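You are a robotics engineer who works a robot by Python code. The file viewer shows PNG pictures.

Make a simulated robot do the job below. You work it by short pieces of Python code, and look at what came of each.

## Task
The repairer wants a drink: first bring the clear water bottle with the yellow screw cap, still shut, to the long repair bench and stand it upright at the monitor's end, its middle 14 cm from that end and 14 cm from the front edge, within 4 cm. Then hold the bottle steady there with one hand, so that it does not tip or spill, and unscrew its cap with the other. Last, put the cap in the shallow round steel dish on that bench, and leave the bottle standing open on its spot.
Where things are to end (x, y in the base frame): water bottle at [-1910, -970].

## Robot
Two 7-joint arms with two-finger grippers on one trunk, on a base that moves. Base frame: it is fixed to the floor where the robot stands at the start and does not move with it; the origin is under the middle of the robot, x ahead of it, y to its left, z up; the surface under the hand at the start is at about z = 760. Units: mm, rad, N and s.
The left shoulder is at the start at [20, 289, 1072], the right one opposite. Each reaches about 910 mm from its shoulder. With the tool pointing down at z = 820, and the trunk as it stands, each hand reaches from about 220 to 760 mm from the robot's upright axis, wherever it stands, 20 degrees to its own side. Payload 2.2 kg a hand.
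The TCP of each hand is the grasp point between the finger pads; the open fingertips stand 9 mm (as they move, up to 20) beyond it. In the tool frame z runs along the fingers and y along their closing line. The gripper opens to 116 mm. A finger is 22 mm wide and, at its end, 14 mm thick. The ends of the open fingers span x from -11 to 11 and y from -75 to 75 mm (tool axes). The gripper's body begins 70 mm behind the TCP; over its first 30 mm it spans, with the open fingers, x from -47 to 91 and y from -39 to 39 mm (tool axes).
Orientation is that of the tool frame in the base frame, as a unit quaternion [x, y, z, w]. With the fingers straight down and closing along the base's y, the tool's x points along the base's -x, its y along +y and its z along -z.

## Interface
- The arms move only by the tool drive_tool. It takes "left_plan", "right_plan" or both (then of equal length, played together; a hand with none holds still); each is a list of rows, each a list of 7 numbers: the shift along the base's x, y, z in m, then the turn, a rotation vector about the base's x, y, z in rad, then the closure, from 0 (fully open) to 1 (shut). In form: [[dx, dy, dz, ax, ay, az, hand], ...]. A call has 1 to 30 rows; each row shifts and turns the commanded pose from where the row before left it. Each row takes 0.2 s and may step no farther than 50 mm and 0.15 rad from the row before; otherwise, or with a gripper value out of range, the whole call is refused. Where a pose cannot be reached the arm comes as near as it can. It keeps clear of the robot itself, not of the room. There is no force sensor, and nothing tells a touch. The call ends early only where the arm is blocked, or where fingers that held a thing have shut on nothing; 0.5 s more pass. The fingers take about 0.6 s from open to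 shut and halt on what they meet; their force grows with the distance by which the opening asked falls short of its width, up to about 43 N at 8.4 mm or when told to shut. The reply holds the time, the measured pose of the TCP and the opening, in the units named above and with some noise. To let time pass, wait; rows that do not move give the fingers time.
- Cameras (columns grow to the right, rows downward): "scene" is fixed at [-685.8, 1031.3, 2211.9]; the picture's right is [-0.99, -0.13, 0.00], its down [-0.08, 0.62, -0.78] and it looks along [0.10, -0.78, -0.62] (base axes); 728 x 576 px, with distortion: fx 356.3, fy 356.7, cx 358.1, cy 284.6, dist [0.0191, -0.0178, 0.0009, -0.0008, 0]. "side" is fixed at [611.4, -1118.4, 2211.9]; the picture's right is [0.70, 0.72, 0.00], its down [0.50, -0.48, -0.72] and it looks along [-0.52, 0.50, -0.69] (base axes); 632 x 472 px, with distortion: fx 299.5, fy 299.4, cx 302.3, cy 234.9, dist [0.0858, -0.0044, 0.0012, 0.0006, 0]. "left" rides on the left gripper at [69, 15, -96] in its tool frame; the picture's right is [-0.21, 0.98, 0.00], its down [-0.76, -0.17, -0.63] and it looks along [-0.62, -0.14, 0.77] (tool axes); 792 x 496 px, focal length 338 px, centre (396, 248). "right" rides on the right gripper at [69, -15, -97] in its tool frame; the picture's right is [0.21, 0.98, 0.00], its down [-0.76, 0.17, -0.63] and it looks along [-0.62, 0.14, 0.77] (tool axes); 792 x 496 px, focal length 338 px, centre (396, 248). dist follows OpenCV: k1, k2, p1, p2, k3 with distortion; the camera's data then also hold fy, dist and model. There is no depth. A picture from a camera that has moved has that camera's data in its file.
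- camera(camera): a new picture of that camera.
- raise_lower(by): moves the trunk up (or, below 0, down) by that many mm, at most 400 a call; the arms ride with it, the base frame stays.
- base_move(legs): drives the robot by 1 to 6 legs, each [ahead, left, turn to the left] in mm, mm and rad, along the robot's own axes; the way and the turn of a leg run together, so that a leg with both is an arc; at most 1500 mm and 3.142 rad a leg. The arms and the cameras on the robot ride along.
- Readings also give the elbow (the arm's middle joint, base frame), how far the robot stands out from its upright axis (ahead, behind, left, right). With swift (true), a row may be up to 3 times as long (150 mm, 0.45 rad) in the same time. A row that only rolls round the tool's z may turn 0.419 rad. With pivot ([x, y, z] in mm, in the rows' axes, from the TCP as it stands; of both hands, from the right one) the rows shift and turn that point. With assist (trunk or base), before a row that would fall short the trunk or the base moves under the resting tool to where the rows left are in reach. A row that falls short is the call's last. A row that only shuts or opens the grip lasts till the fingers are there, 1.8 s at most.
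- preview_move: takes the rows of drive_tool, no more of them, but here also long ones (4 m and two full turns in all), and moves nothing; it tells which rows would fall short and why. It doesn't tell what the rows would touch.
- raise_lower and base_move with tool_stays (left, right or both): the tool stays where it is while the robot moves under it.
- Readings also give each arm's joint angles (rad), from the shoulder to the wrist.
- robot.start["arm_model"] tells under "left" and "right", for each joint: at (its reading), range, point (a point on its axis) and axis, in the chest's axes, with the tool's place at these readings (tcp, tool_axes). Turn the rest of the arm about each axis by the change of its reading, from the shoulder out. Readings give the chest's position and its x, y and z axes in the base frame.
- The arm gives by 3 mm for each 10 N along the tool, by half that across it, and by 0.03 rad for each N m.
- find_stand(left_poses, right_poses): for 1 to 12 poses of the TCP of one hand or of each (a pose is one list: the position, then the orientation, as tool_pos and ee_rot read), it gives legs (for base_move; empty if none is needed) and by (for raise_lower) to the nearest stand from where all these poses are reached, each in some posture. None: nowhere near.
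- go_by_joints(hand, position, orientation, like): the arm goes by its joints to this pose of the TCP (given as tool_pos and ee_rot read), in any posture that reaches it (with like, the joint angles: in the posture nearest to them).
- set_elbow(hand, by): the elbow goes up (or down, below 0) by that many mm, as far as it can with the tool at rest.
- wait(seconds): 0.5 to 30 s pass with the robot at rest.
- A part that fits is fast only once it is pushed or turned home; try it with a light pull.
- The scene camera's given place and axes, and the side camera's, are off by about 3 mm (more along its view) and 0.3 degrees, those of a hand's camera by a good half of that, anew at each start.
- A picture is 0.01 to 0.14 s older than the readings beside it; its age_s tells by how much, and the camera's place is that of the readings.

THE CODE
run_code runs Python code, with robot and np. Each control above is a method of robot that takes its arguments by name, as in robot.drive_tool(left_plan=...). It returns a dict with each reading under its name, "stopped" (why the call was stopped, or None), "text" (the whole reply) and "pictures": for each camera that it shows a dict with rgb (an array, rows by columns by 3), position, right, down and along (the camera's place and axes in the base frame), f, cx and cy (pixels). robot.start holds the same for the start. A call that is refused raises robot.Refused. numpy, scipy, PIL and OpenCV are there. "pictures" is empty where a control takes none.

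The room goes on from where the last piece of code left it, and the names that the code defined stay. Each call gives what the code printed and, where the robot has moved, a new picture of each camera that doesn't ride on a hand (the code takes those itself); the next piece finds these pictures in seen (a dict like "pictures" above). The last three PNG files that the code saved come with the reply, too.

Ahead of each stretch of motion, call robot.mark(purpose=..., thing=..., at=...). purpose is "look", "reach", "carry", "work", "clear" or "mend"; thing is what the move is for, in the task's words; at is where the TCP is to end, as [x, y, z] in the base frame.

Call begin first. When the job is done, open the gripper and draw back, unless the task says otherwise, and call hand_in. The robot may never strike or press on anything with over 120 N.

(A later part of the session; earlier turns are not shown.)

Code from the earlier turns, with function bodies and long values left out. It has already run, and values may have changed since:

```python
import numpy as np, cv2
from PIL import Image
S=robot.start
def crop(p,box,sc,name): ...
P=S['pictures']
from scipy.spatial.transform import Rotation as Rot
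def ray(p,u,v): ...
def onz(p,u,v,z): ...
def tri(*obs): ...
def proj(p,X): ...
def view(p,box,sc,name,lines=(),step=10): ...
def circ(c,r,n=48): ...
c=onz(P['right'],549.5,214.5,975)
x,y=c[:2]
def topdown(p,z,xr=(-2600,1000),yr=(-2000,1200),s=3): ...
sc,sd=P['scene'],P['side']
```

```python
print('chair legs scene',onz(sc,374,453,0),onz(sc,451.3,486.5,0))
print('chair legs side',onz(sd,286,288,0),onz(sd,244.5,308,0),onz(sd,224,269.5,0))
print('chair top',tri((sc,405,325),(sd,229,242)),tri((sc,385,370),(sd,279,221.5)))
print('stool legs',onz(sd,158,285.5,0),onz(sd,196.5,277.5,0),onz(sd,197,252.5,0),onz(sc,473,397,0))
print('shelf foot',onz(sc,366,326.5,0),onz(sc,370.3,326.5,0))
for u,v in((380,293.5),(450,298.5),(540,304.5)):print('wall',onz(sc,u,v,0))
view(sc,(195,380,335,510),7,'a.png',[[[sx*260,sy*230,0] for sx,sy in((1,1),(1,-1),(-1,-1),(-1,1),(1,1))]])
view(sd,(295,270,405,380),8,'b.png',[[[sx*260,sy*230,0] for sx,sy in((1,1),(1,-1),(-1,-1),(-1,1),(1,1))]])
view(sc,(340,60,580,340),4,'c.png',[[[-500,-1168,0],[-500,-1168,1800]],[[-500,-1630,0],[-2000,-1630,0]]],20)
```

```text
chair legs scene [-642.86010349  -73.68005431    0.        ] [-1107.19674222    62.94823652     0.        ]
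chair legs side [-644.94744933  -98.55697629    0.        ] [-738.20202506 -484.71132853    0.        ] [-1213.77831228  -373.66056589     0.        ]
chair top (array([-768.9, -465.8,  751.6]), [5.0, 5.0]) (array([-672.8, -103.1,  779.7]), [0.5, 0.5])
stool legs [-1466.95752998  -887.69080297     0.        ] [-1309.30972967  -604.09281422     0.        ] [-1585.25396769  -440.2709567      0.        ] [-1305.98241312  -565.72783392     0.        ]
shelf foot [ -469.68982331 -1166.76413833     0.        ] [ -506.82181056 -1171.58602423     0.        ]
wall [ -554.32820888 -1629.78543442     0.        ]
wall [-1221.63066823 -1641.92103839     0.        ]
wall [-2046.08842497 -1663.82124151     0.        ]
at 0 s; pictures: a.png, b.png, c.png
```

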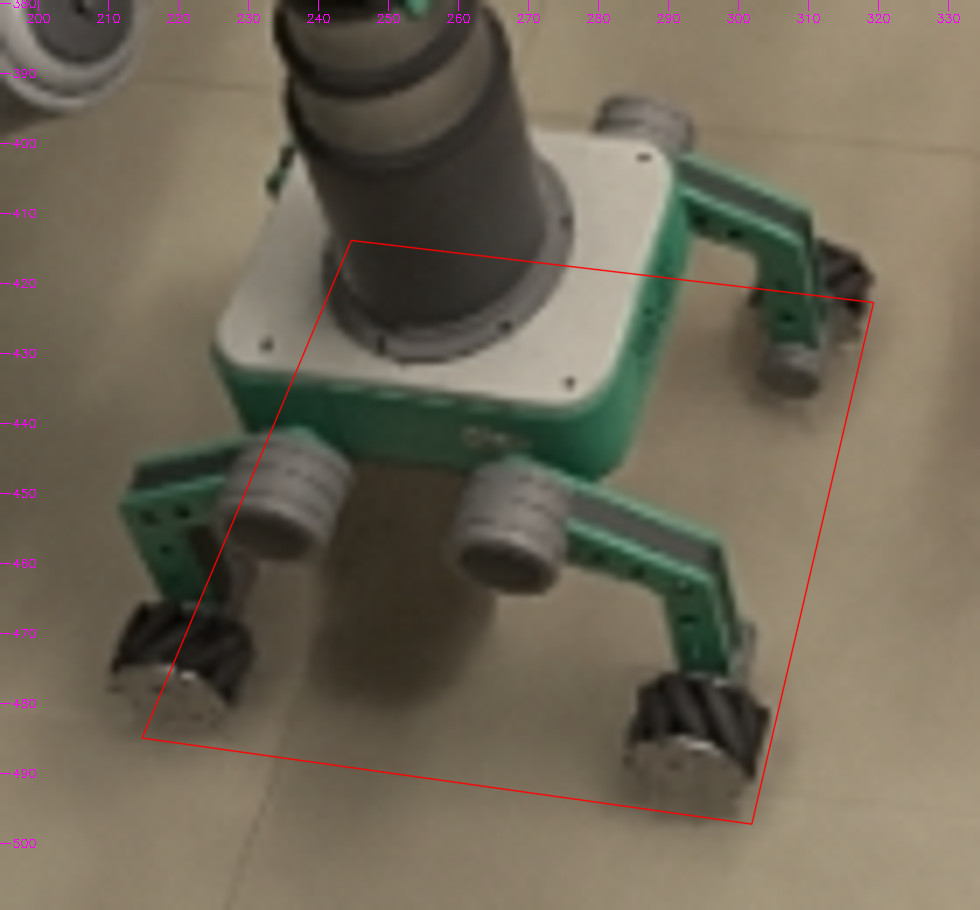

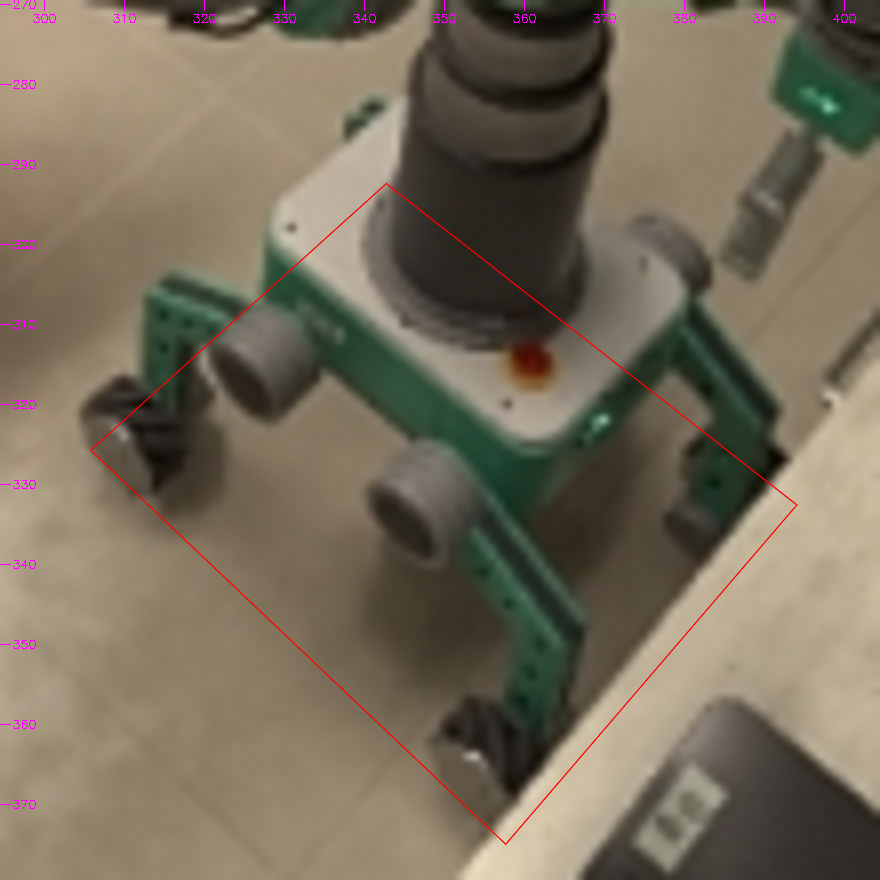

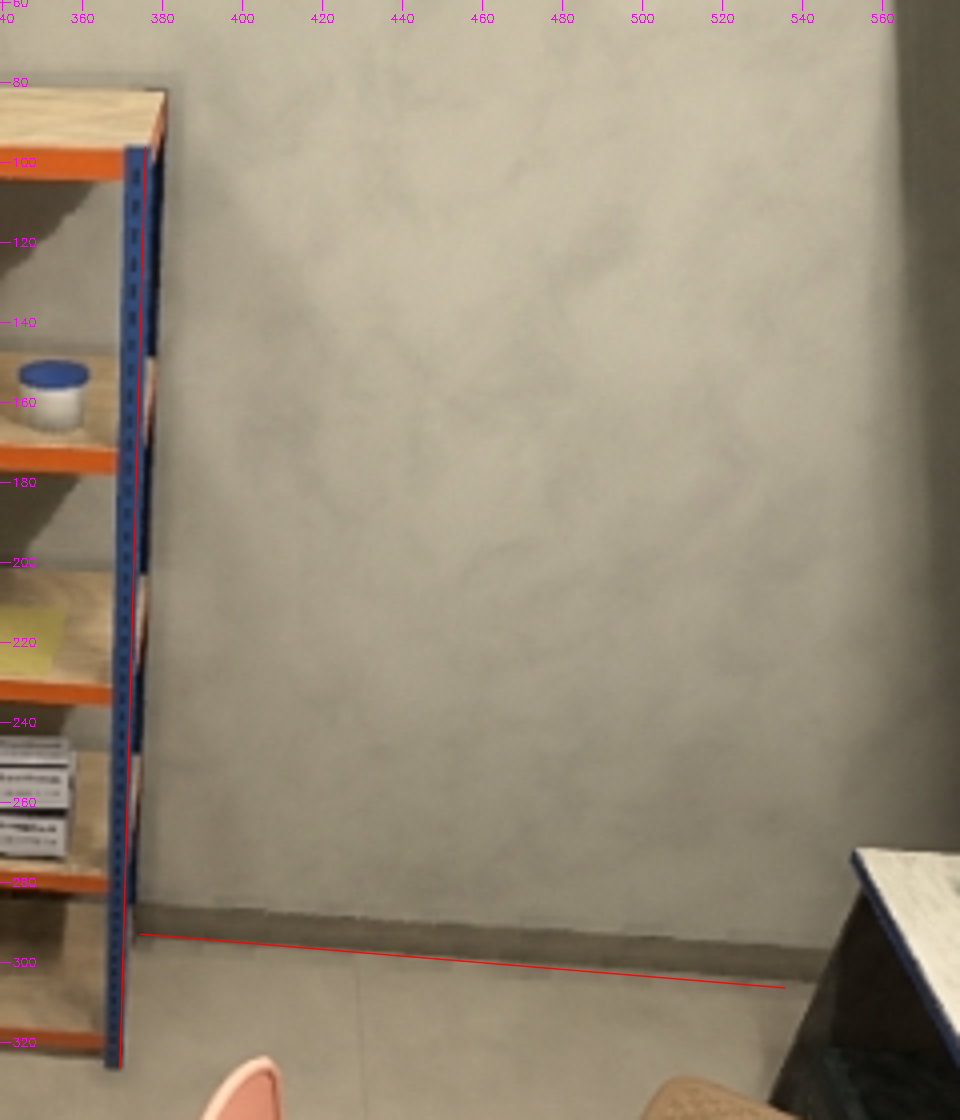

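```python
from scipy.spatial.transform import Slerp
from scipy.optimize import least_squares
AM=S['arm_model']
def fk(h,q):
    m=AM[h];R=np.eye(3);t=np.zeros(3);pts=[]
    for i in range(7):
        p=np.array(m['point'][i]);a=np.array(m['axis'][i]);a=a/np.linalg.norm(a)
        pts.append(R@p+t)
        Ri=Rot.from_rotvec(a*(q[i]-m['at'][i])).as_matrix()
        t=R@(p-Ri@p)+t;R=R@Ri
    return R@np.array(m['tcp'])+t,R@np.array(m['tool_axes']).T,np.array(pts)
def side(yaw,pitch=0):
    y=np.radians(yaw);p=np.radians(pitch)
    z=np.array([np.cos(y)*np.cos(p),np.sin(y)*np.cos(p),-np.sin(p)]);yy=np.array([-np.sin(y),np.cos(y),0])
    return Rot.from_matrix(np.c_[np.cross(yy,z),yy,z])
def ik(h,pos,R,q0,w=1.0,elbow=None):
    lo,hi=np.array(AM[h]['range']).T
    q0=np.clip(q0,lo+1e-4,hi-1e-4)
    def f(q):
        p,M,pts=fk(h,q)
        r=[p-pos,300*(Rot.from_matrix(M)*R.inv()).as_rotvec(),w*(q-q0)]
        if elbow is not None:r.append(0.02*(pts[3]-elbow))
        return np.concatenate(r)
    s=least_squares(f,q0,bounds=(lo,hi));return s.x,np.linalg.norm(s.fun[:6])
def rows_from(p0,R0,poses,grips):
    rows=[];p=np.array(p0,float);R=R0
    for (q,Q),g in zip(poses,grips):
        rows.append([*((np.array(q)-p)/1000),*(Q*R.inv()).as_rotvec(),float(g)]);p=np.array(q,float);R=Q
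    return [[float(x) for x in r] for r in rows]
def ease(n,a=0.25):
    t=(np.arange(n)+.5)/n;v=np.minimum(1,np.minimum(t,1-t)/a+0.1);s=np.cumsum(v);return s/s[-1]
def bez(pts,s):
    pts=[np.array(p,float) for p in pts]
    while len(pts)>1:pts=[a*(1-s)+b*s for a,b in zip(pts,pts[1:])]
    return pts[0]
def curve(pts,R0,R1,n,rend=1.0):
    T=np.linspace(0,1,200);C=np.array([bez(pts,t) for t in T]);L=np.r_[0,np.cumsum(np.linalg.norm(np.diff(C,axis=0),axis=1))]+T*1e-6
    sl=Slerp([0,1],Rot.concatenate([R0,R1]))
    return [(bez(pts,np.interp(s*L[-1],L,T)),sl(min(1,s/rend))) for s in ease(n)]
def pose(r,h):return np.array(r[h+'_tool_pos']),Rot.from_quat(r[h+'_ee_rot'])
ch=np.array(S['chest position'])
B=np.array([443,-133,852.])
for yaw in(-35,-45,-55):
    Rg=side(yaw);d=Rg.as_matrix()[:,2]
    p0,R0=pose(S,'left')
    ps=curve([p0,B-d*200+[0,0,60],B-d*110],R0,Rg,16,0.92)+[(B-d*s,Rg) for s in(70,30,0)]
    q=np.array(S['left_joint angles'])
    for i,(p,R) in enumerate(ps):
        q,e=ik('left',p-ch,R,q)
        if i%3==0:print(yaw,p.round(),q.round(2),round(e,1),(fk('left',q)[2][3]+ch).round())
    print(robot.preview_move(left_plan=rows_from(p0,R0,ps,[0]*len(ps)))['text'])
```

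```text
-35 [ 554.  116. 1201.] [ 2.59 -0.14  0.32  0.97 -0.06 -1.59  0.33] 0.0 [ 233.  228. 1363.]
-35 [ 502.   90. 1145.] [ 2.88 -0.08  0.4   1.62 -0.05 -0.94  0.33] 0.0 [ 139.  245. 1414.]
-35 [ 434.   51. 1065.] [ 2.97  0.04  0.63  2.21 -1.23 -0.25  1.47] 0.0 [ 108.  284. 1426.]
-35 [374.   9. 982.] [ 2.22  0.21  1.09  2.51 -2.59 -1.3   2.32] 9.2 [ 316.  337. 1281.]
-35 [338. -42. 892.] [ 2.12 -0.4   0.8   2.44 -2.86 -1.86  2.75] 34.3 [ 310.  125. 1224.]
-35 [353. -70. 852.] [ 2.01 -0.4   0.81  2.3  -2.86 -1.81  2.65] 64.1 [ 324.  125. 1192.]
-35 [ 443. -133.  852.] [ 2.02 -0.4   0.79  1.99 -2.86 -1.5   2.59] 66.7 [ 324.  125. 1194.]
left hand would fall short: row 10, 11, 12, 13 (row 10: joint 4 at its end (1 is at the shoulder); short by 20.0 mm and 0.07 rad; another posture of the arm reaches the last pose; with assist the robot looks for a place from which the rows are in reach)
-45 [ 554.  117. 1201.] [ 2.59 -0.14  0.32  0.97 -0.06 -1.59  0.33] 0.0 [ 233.  229. 1362.]
-45 [ 505.   95. 1143.] [ 2.87 -0.05  0.41  1.62 -0.06 -0.94  0.3 ] 0.0 [ 145.  258. 1413.]
-45 [ 442.   62. 1062.] [ 2.97  0.05  0.54  2.21 -0.91 -0.11  1.05] 0.1 [ 109.  289. 1426.]
-45 [386.  24. 978.] [ 2.69 -0.1   0.63  2.51  0.07  0.92 -0.08] 13.7 [ 200.  235. 1385.]
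-45 [353. -25. 890.] [ 1.91 -0.08  0.62  2.44 -0.36  1.72 -0.66] 0.0 [ 370.  240. 1168.]
-45 [365. -55. 852.] [ 1.8  -0.16  0.58  2.27 -0.42  1.73 -0.65] 0.0 [ 373.  211. 1127.]
-45 [ 443. -133.  852.] [ 1.81 -0.22  0.67  1.95 -0.33  1.44 -0.59] 0.0 [ 367.  190. 1131.]
left hand would fall short: row 10, 11, 12, 13 (row 10: joint 4 at its end (1 is at the shoulder); short by 24.0 mm and 0.105 rad; another posture of the arm reaches the last pose; with assist the robot looks for a place from which the rows are in reach)
-55 [ 554.  117. 1200.] [ 2.59 -0.13  0.32  0.97 -0.06 -1.59  0.33] 0.0 [ 234.  230. 1362.]
-55 [ 510.   99. 1142.] [ 2.85 -0.02  0.41  1.61 -0.06 -0.94  0.26] 0.0 [ 153.  269. 1411.]
-55 [ 452.   71. 1059.] [ 2.93  0.1   0.49  2.2  -0.13 -0.08  0.16] 0.0 [ 124.  309. 1421.]
-55 [401.  36. 975.] [ 2.63  0.03  0.51  2.51 -0.24  0.89 -0.06] 3.3 [ 223.  283. 1375.]
-55 [371. -11. 888.] [ 2.02 -0.08  0.44  2.4  -0.59  1.59 -0.46] 0.0 [ 358.  245. 1204.]
-55 [380. -43. 852.] [ 1.89 -0.16  0.44  2.24 -0.62  1.61 -0.48] 0.0 [ 368.  218. 1159.]
-55 [ 443. -133.  852.] [ 1.88 -0.25  0.55  1.93 -0.5   1.36 -0.4 ] 0.0 [ 360.  182. 1155.]
left hand would fall short: row 10, 11, 12, 13 (row 10: joint 4 at its end (1 is at the shoulder); short by 9.0 mm and 0.035 rad; another posture of the arm reaches the last pose; with assist the robot looks for a place from which the rows are in reach)
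at 0 s; pictures: scene, side
```

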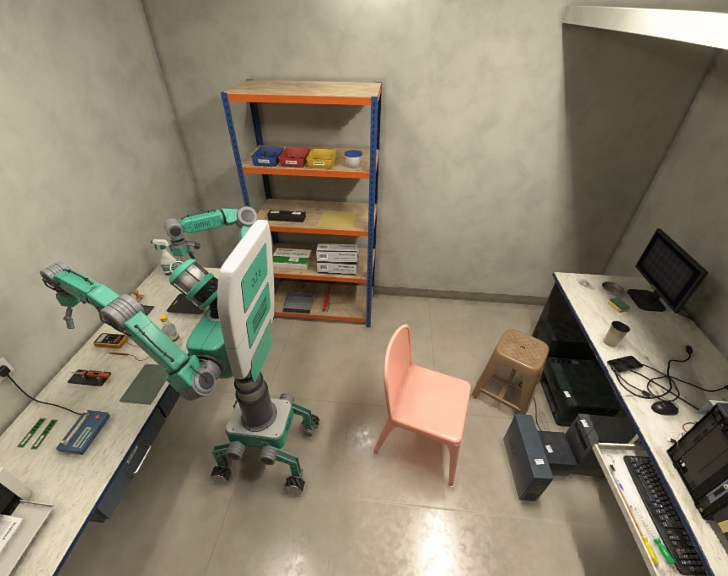

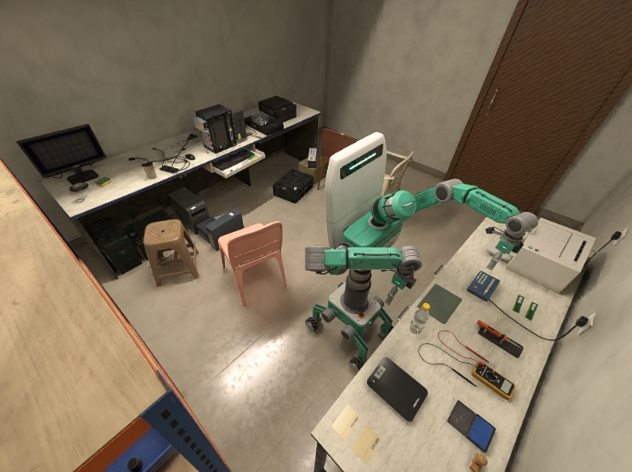

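```python
for yaw in(-60,-65,-72):
    Rg=side(yaw);d=Rg.as_matrix()[:,2]
    p0,R0=pose(S,'left')
    ps=curve([p0,B-d*190+[50,0,70],B-d*110],R0,Rg,18,0.97)+[(B-d*s,Rg) for s in(70,30,0)]
    q=np.array(S['left_joint angles'])
    for i,(p,R) in enumerate(ps):
        q,e=ik('left',p-ch,R,q)
        M=R.as_matrix();tips=[p+M@[0,s*75,10] for s in(-1,1)]
        if i%2==0:print(yaw,p.round(),q.round(2),round(e,1),(fk('left',q)[2][3]+ch).round(),[int(np.linalg.norm((t-B)[:2])) for t in tips])
    rows=rows_from(p0,R0,ps,[0]*len(ps))
    print(np.linalg.norm(np.array(rows)[:,:3],axis=1).max(),np.linalg.norm(np.array(rows)[:,3:6],axis=1).max())
    print(robot.preview_move(left_plan=rows)['text'])
```

```text
-60 [ 556.  117. 1201.] [ 2.58 -0.14  0.32  0.94 -0.06 -1.6   0.33] 0.0 [ 237.  229. 1360.] [208, 344]
-60 [ 541.  109. 1174.] [ 2.7  -0.09  0.36  1.25 -0.05 -1.31  0.29] 0.0 [ 200.  246. 1387.] [190, 332]
-60 [ 515.   93. 1127.] [ 2.83  0.    0.42  1.65 -0.06 -0.85  0.23] 0.0 [ 159.  275. 1409.] [162, 310]
-60 [ 487.   76. 1077.] [ 2.86  0.09  0.48  1.98 -0.1  -0.37  0.15] 0.0 [ 147.  306. 1414.] [138, 284]
-60 [ 461.   57. 1027.] [ 2.79  0.14  0.5   2.23 -0.18  0.13  0.07] 0.0 [ 170.  323. 1403.] [123, 255]
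-60 [436.  37. 977.] [ 2.61  0.12  0.5   2.39 -0.3   0.64 -0.05] 0.0 [ 229.  316. 1370.] [117, 224]
-60 [413.  13. 927.] [ 2.32  0.05  0.47  2.42 -0.47  1.11 -0.22] 0.0 [ 305.  293. 1300.] [120, 189]
-60 [396. -14. 881.] [ 2.04 -0.03  0.42  2.32 -0.67  1.42 -0.38] 0.0 [ 357.  264. 1213.] [125, 152]
-60 [389. -33. 857.] [ 1.92 -0.09  0.4   2.22 -0.76  1.51 -0.44] 0.0 [ 370.  244. 1168.] [126, 129]
-60 [408. -72. 852.] [ 1.9  -0.14  0.47  2.11 -0.69  1.44 -0.41] 0.0 [ 369.  224. 1162.] [96, 96]
-60 [ 443. -133.  852.] [ 1.88 -0.22  0.54  1.91 -0.62  1.3  -0.36] 0.0 [ 364.  194. 1155.] [75, 75]
0.04000000000000001 0.13130197241551272
every row is in reach
-65 [ 556.  117. 1201.] [ 2.58 -0.14  0.32  0.94 -0.06 -1.61  0.33] 0.0 [ 237.  229. 1359.] [208, 344]
-65 [ 542.  109. 1173.] [ 2.7  -0.08  0.36  1.24 -0.05 -1.31  0.28] 0.0 [ 202.  247. 1386.] [191, 333]
-65 [ 518.   95. 1126.] [ 2.81  0.02  0.43  1.64 -0.06 -0.86  0.2 ] 0.0 [ 165.  281. 1407.] [165, 312]
-65 [ 493.   79. 1075.] [ 2.83  0.12  0.48  1.96 -0.11 -0.39  0.11] 0.0 [ 157.  319. 1409.] [142, 287]
-65 [ 468.   61. 1025.] [ 2.74  0.21  0.52  2.21 -0.21  0.09  0.01] 0.0 [ 185.  348. 1392.] [128, 258]
-65 [445.  41. 975.] [ 2.54  0.24  0.52  2.35 -0.37  0.56 -0.12] 0.0 [ 245.  358. 1351.] [122, 227]
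-65 [423.  17. 925.] [ 2.25  0.21  0.5   2.37 -0.59  0.96 -0.29] 0.0 [ 316.  350. 1277.] [123, 191]
-65 [405.  -9. 881.] [ 1.99  0.16  0.48  2.27 -0.84  1.21 -0.43] 0.0 [ 363.  330. 1193.] [126, 153]
-65 [398. -29. 856.] [ 1.86  0.1   0.48  2.17 -0.95  1.29 -0.48] 0.0 [ 376.  311. 1150.] [126, 129]
-65 [413. -70. 852.] [ 1.83  0.03  0.54  2.07 -0.88  1.24 -0.46] 0.0 [ 379.  283. 1142.] [96, 96]
-65 [ 443. -133.  852.] [ 1.81 -0.08  0.62  1.88 -0.79  1.14 -0.42] 0.0 [ 378.  242. 1132.] [75, 75]
0.04000000000000003 0.13418577840585283
every row is in reach
-72 [ 557.  118. 1201.] [ 2.57 -0.14  0.32  0.94 -0.06 -1.61  0.32] 0.0 [ 238.  229. 1359.] [208, 345]
-72 [ 544.  110. 1173.] [ 2.69 -0.08  0.37  1.24 -0.05 -1.32  0.27] 0.0 [ 205.  250. 1385.] [193, 335]
-72 [ 523.   97. 1124.] [ 2.79  0.04  0.43  1.62 -0.06 -0.87  0.17] 0.0 [ 173.  289. 1403.] [168, 315]
-72 [ 501.   82. 1073.] [ 2.78  0.17  0.49  1.93 -0.11 -0.41  0.05] 0.0 [ 172.  336. 1400.] [148, 291]
-72 [ 479.   64. 1022.] [ 2.66  0.3   0.54  2.16 -0.23  0.03 -0.08] 0.0 [ 206.  380. 1372.] [134, 263]
-72 [458.  45. 972.] [ 2.43  0.39  0.58  2.29 -0.45  0.41 -0.23] 0.0 [ 263.  411. 1315.] [127, 231]
-72 [437.  22. 923.] [ 2.14  0.43  0.6   2.29 -0.75  0.7  -0.36] 0.0 [ 320.  422. 1232.] [127, 194]
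-72 [419.  -5. 879.] [ 1.88  0.39  0.62  2.18 -1.08  0.89 -0.42] 0.0 [ 356.  409. 1152.] [128, 154]
-72 [411. -24. 856.] [ 1.76  0.34  0.63  2.09 -1.21  0.97 -0.44] 0.0 [ 369.  390. 1114.] [126, 129]
-72 [421. -66. 852.] [ 1.73  0.24  0.69  2.   -1.13  0.95 -0.45] 0.0 [ 378.  354. 1104.] [96, 96]
-72 [ 443. -133.  852.] [ 1.69  0.09  0.77  1.83 -1.04  0.9  -0.42] 0.0 [ 385.  300. 1093.] [75, 75]
0.040000000000000015 0.1384841992021789
every row is in reach
at 0 s; pictures: scene, side
```

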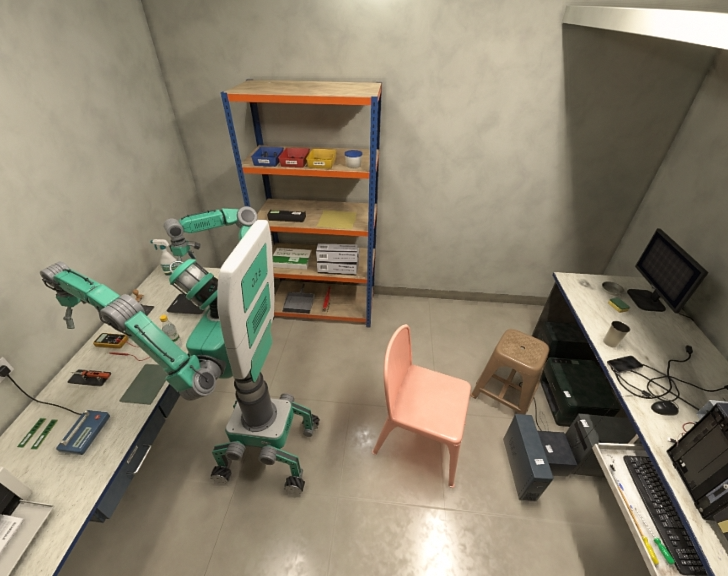

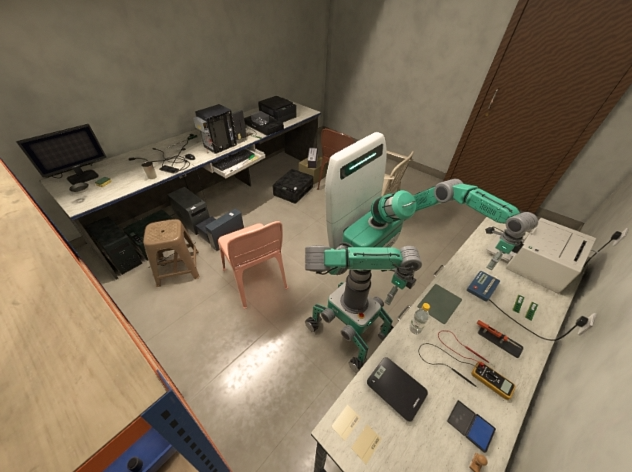

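```python
Rg=side(-60);d=Rg.as_matrix()[:,2]
p0,R0=pose(S,'left')
ps=curve([p0,B-d*190+[50,0,70],B-d*110],R0,Rg,18,0.97)
robot.mark(purpose='reach',thing='clear water bottle with the yellow screw cap',at=B.tolist())
r=robot.drive_tool(left_plan=rows_from(p0,R0,ps,[0]*len(ps)))
print(r['text'])
L1=robot.camera(camera='left')['pictures']['left'];R1=robot.camera(camera='right')['pictures']['right']
x,y=B[:2]
view(L1,(0,0,792,496),1.7,'a.png',[circ([x,y,762],30),circ([x,y,852],32)],50)
view(R1,(0,0,792,496),1.7,'b.png',[],50)
```

```text
time: 4.7
left_tool_pos: [386.1, -37.6, 854.8]
left_ee_rot: [0.354, 0.612, -0.356, 0.611]
left_width: 114.6
left_joint angles: [1.906, -0.073, 0.424, 2.222, -0.77, 1.503, -0.463]
left_elbow: [372.1, 249.9, 1166.8]
right_tool_pos: [355.5, -315.0, 1173.2]
right_ee_rot: [0.0, 1.0, 0.0, -0.002]
right_width: 114.6
right_joint angles: [2.965, 0.759, 0.71, 1.911, -0.681, -1.623, 0.744]
right_elbow: [91.4, -524.0, 1341.1]
left joints allow a turn about the tool's z of: [0.873, -6.283]
trunk travel left (down, up): [-215.0, 275.0]
robot x, y, heading: [0.2, 1.9, 0.001]
stands out: [455.0, 274.0, 348.0, 611.0]
chest position: [3.9, -3.3, 1070.8]
chest axes: [[1.0, 0.0, -0.0032], [0.0, 1.0, 0.002], [0.0032, -0.002, 1.0]]
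at 5 s; pictures: scene, side, a.png, b.png
```

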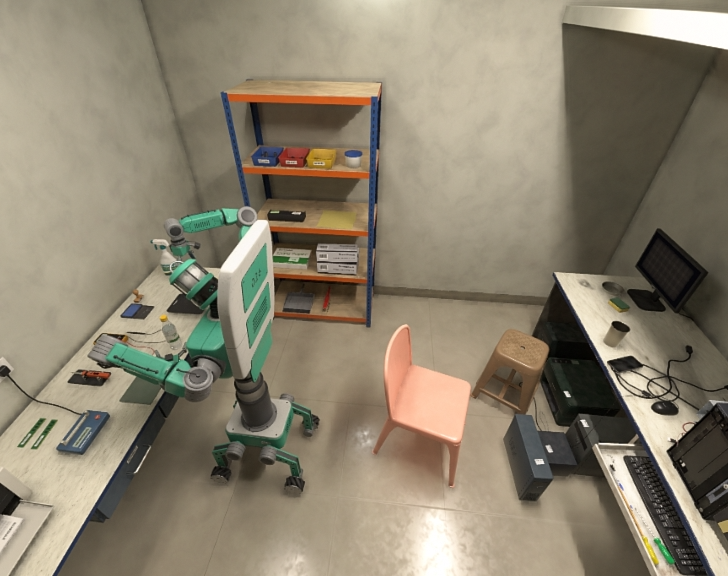

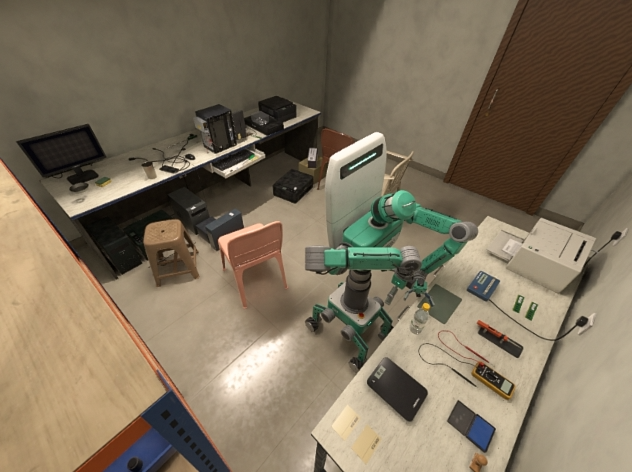

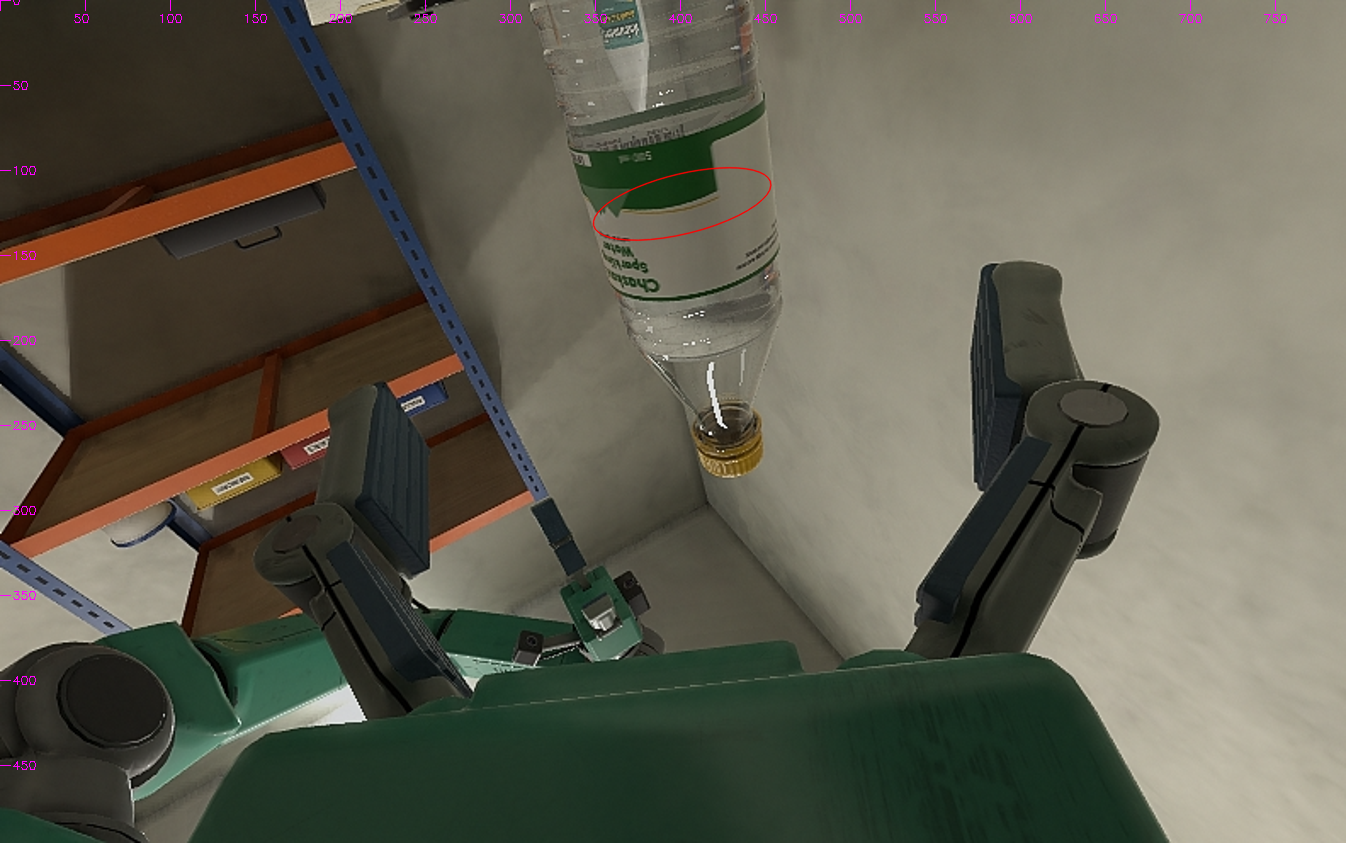

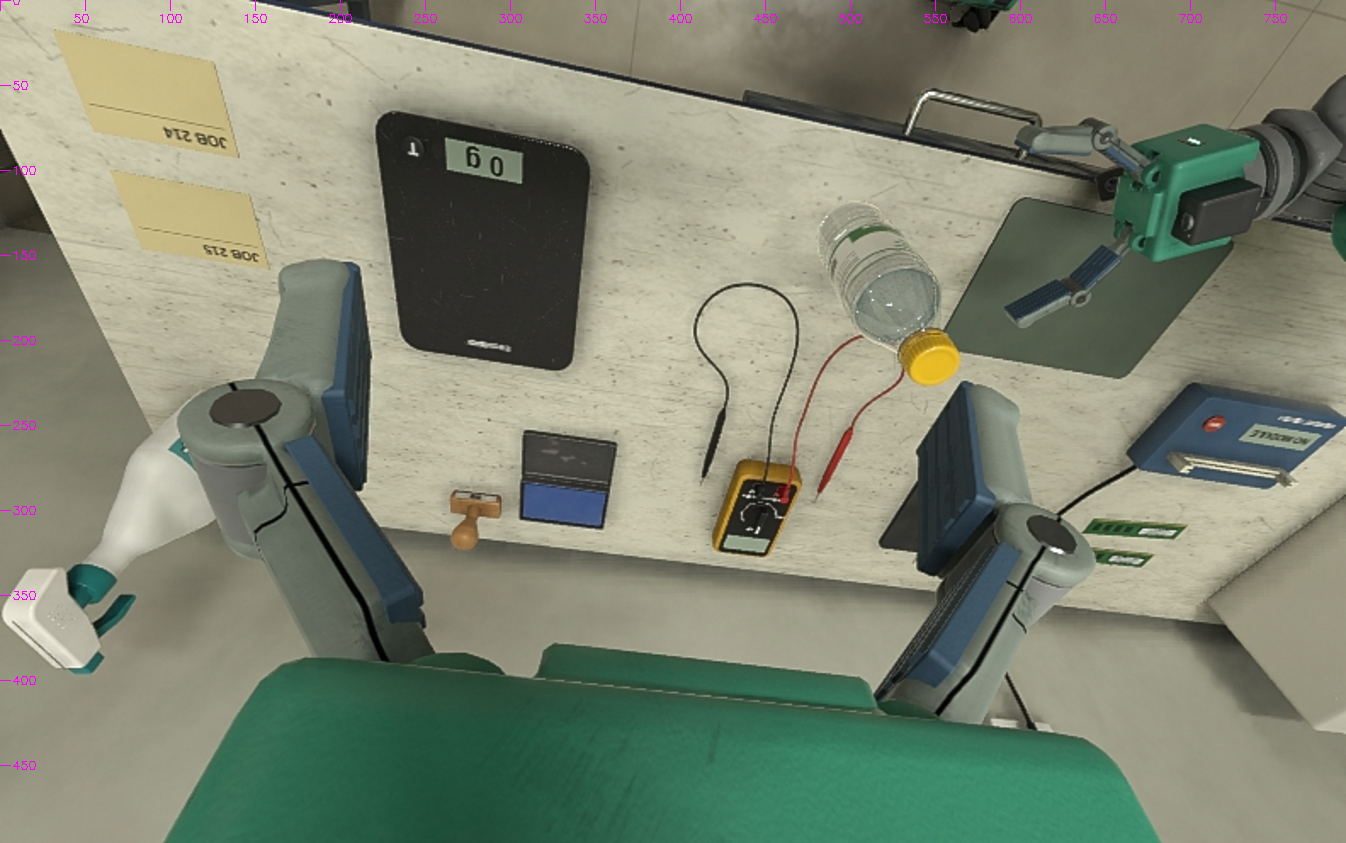

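```python
print(L1['position'])
print(tri((L1,428.5,263),(R1,546.5,210)))
x,y=443,-133
view(L1,(300,0,500,300),3.5,'a.png',[circ([x,y,z],rr) for z,rr in((826,32),(885,32),(903,30),(956,16),(974,15.5))],20)
view(R1,(600,50,792,190),6,'b.png',[],20)
print(onz(R1,640,112,760),onz(R1,400,59,760))
```

```text
[350.8  53.7 784.9]
(array([ 441.7, -134. ,  971.2]), [1.3, 1.3])
[365.57762901  53.3357162  760.        ] [ 373.49921661 -304.82131788  760.        ]
at 5 s; pictures: a.png, b.png
```

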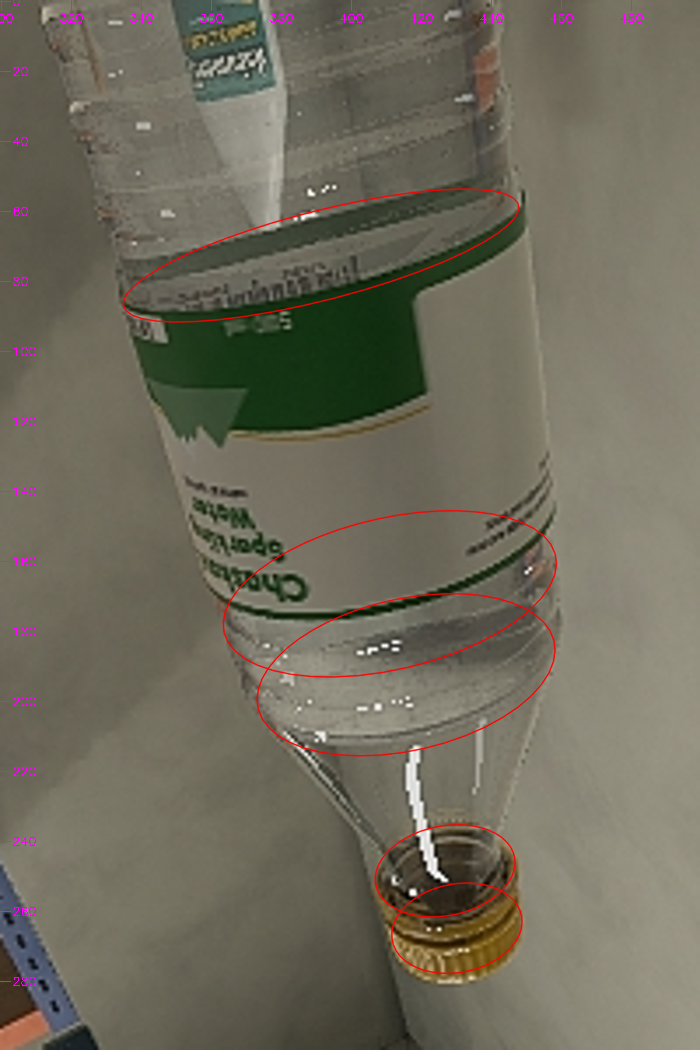

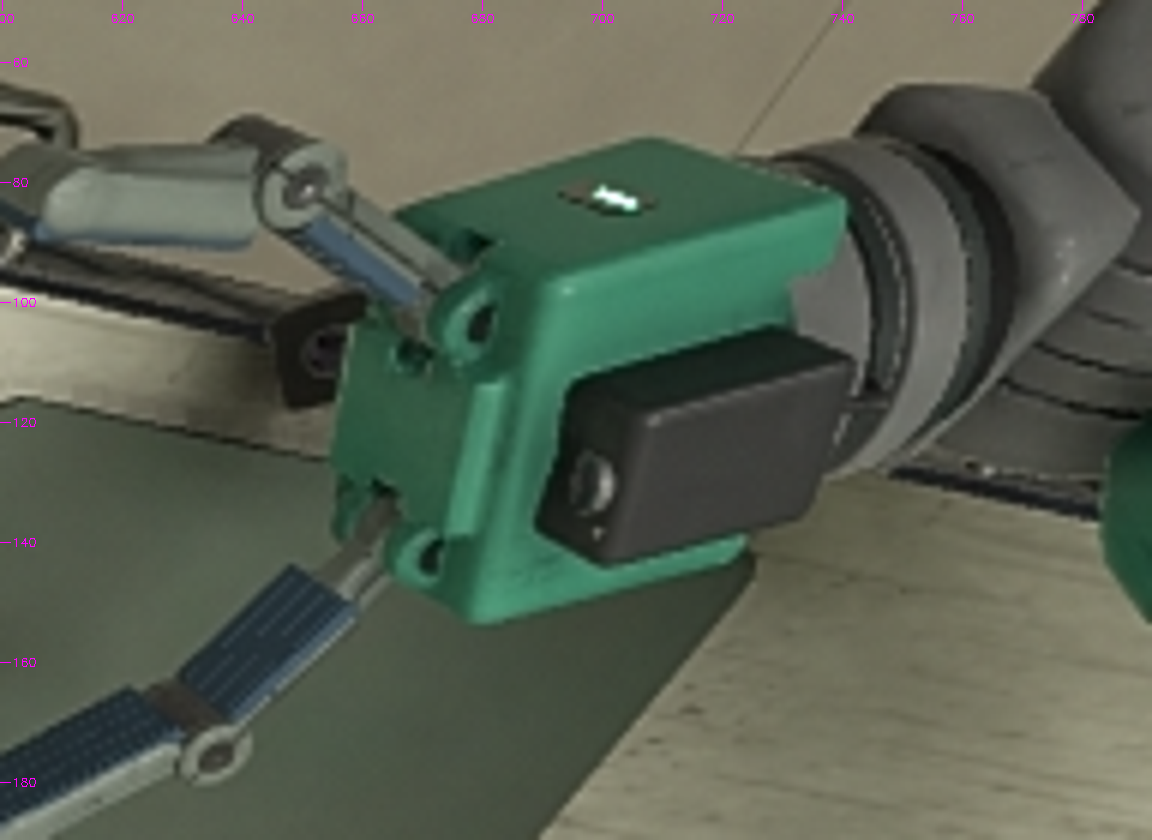

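```python
B=np.array([442.5,-133.5,861.])
Rg=side(-60,12)
p0,R0=pose(r,'left')
G=B+d*2
sl=Slerp([0,1],Rot.concatenate([R0,Rg]))
ps=[(p0+[0,0,3]+d*4,sl(.3)),(B-d*92,sl(.65)),(B-d*70,sl(.9)),(B-d*46,Rg),(B-d*23,Rg),(B-d*6,Rg),(G,Rg),(G,Rg),(G,Rg)]
gr=[0,0,0,0,0.05,0.12,0.22,0.36,0.58]
rows=rows_from(p0,R0,ps,gr)
print(robot.preview_move(left_plan=rows)['text'])
r=robot.drive_tool(left_plan=rows);print(r['text'])
L2=robot.camera(camera='left')['pictures']['left'];R2=robot.camera(camera='right')['pictures']['right']
view(L2,(0,0,792,496),1.5,'a.png',[],50)
x,y=443.2,-132.3
view(R2,(440,70,700,250),5,'b.png',[circ([x,y,975],15),circ([x,y,762],31)],20)
```

```text
every row is in reach
time: 7.6
left_tool_pos: [443.3, -135.2, 862.1]
left_ee_rot: [0.388, 0.672, -0.313, 0.547]
left_width: 55.2
left_joint angles: [2.012, -0.176, 0.62, 1.988, -0.482, 1.049, -0.403]
left_elbow: [352.8, 206.9, 1201.1]
right_tool_pos: [355.6, -314.9, 1173.2]
right_ee_rot: [0.0, 1.0, 0.0, -0.002]
right_width: 114.6
right_joint angles: [2.965, 0.757, 0.71, 1.911, -0.679, -1.621, 0.744]
right_elbow: [91.2, -525.4, 1341.4]
left joints allow a turn about the tool's z of: [0.524, -6.283]
trunk travel left (down, up): [-215.0, 275.0]
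robot x, y, heading: [0.2, 1.9, 0.001]
stands out: [489.0, 274.0, 353.0, 611.0]
chest position: [4.0, -3.7, 1070.8]
chest axes: [[1.0, 0.0, -0.0033], [0.0, 1.0, 0.0025], [0.0033, -0.0025, 1.0]]
at 8 s; pictures: scene, side, a.png, b.png
```

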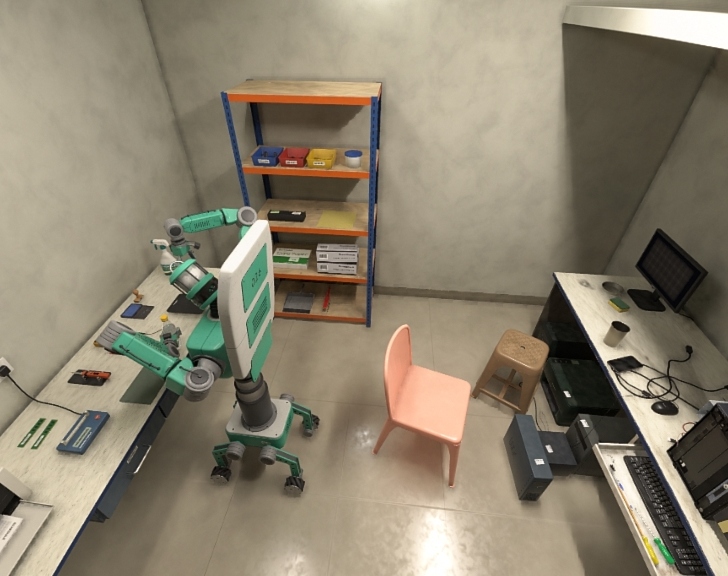

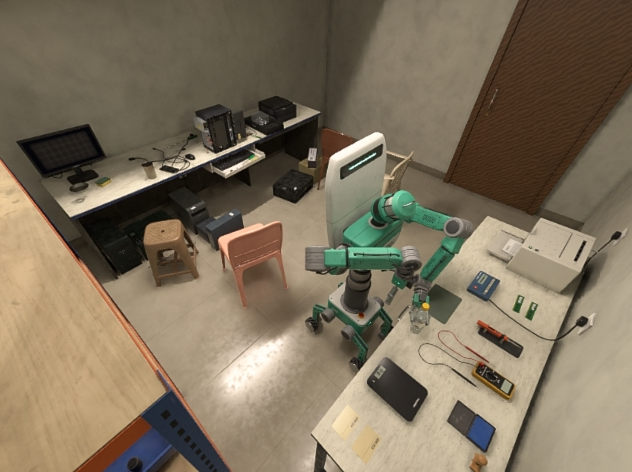

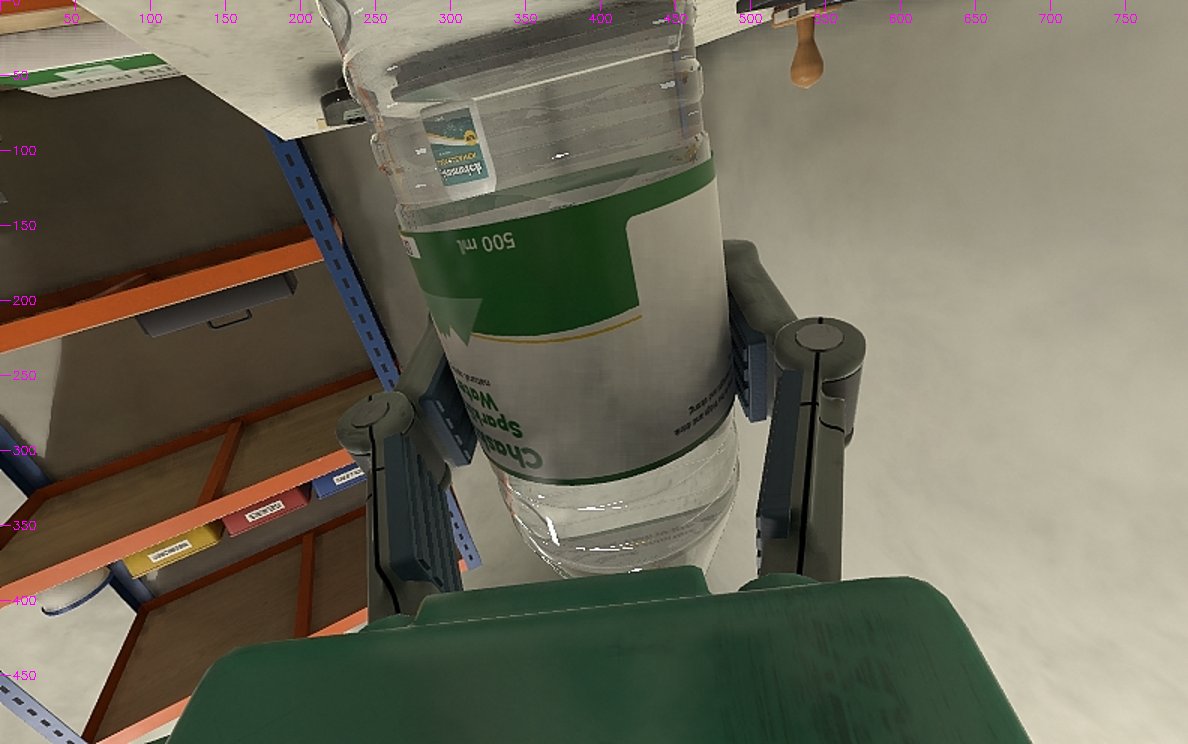

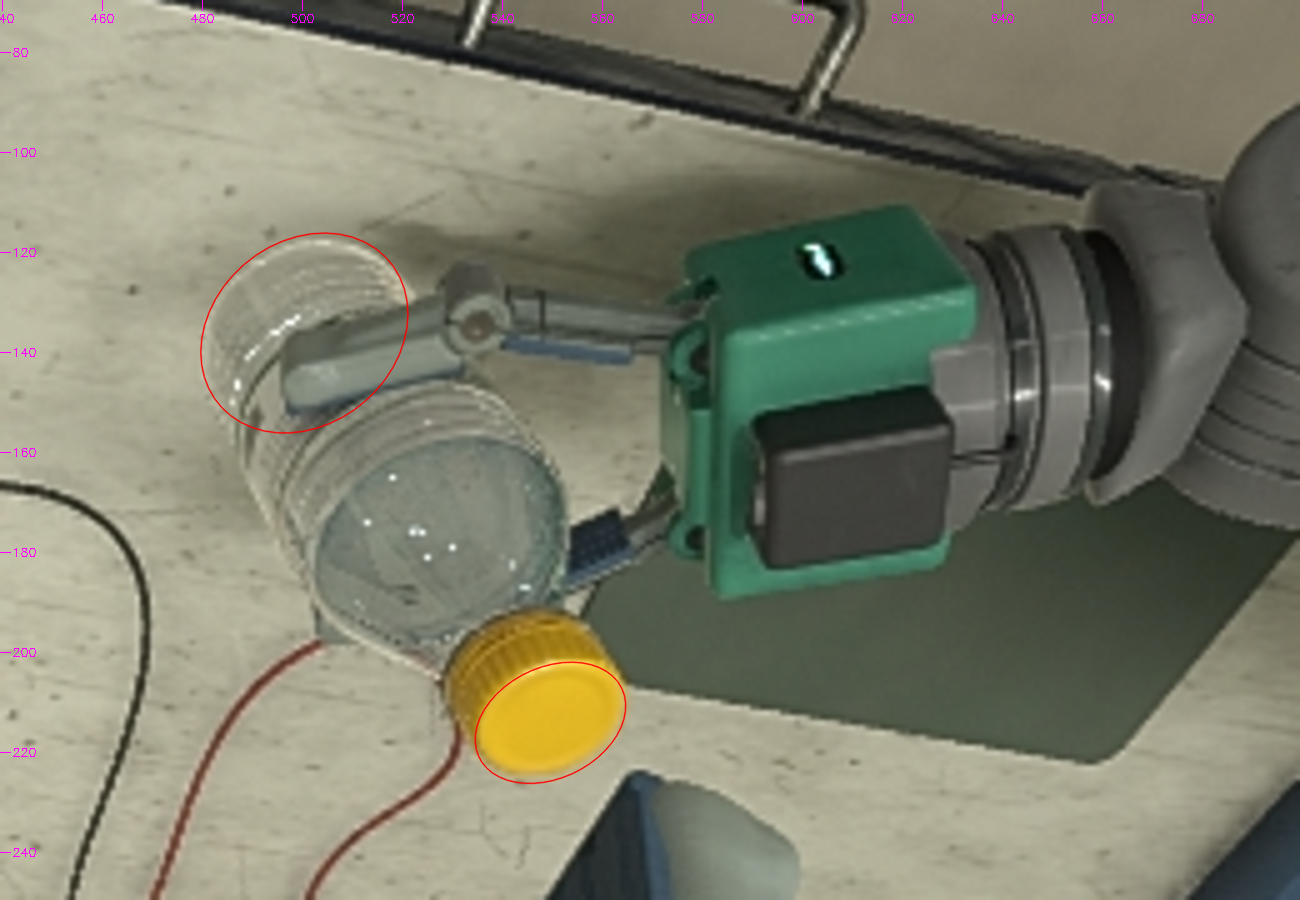

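```python
pg,Rgm=pose(r,'left');M=Rgm.as_matrix()
x,y=442.3,-133.3
pads=[[pg+M@[a,s*27.6,b] for a,b in((-11,-20),(11,-20),(11,19),(-11,19),(-11,-20))] for s in(-1,1)]
view(L2,(200,0,600,400),3,'a.png',[circ([x,y,826],32),circ([x,y,873],32)]+pads,50)
view(R2,(470,100,600,240),8,'b.png',pads,20)
```

```text
at 8 s; pictures: a.png, b.png
```

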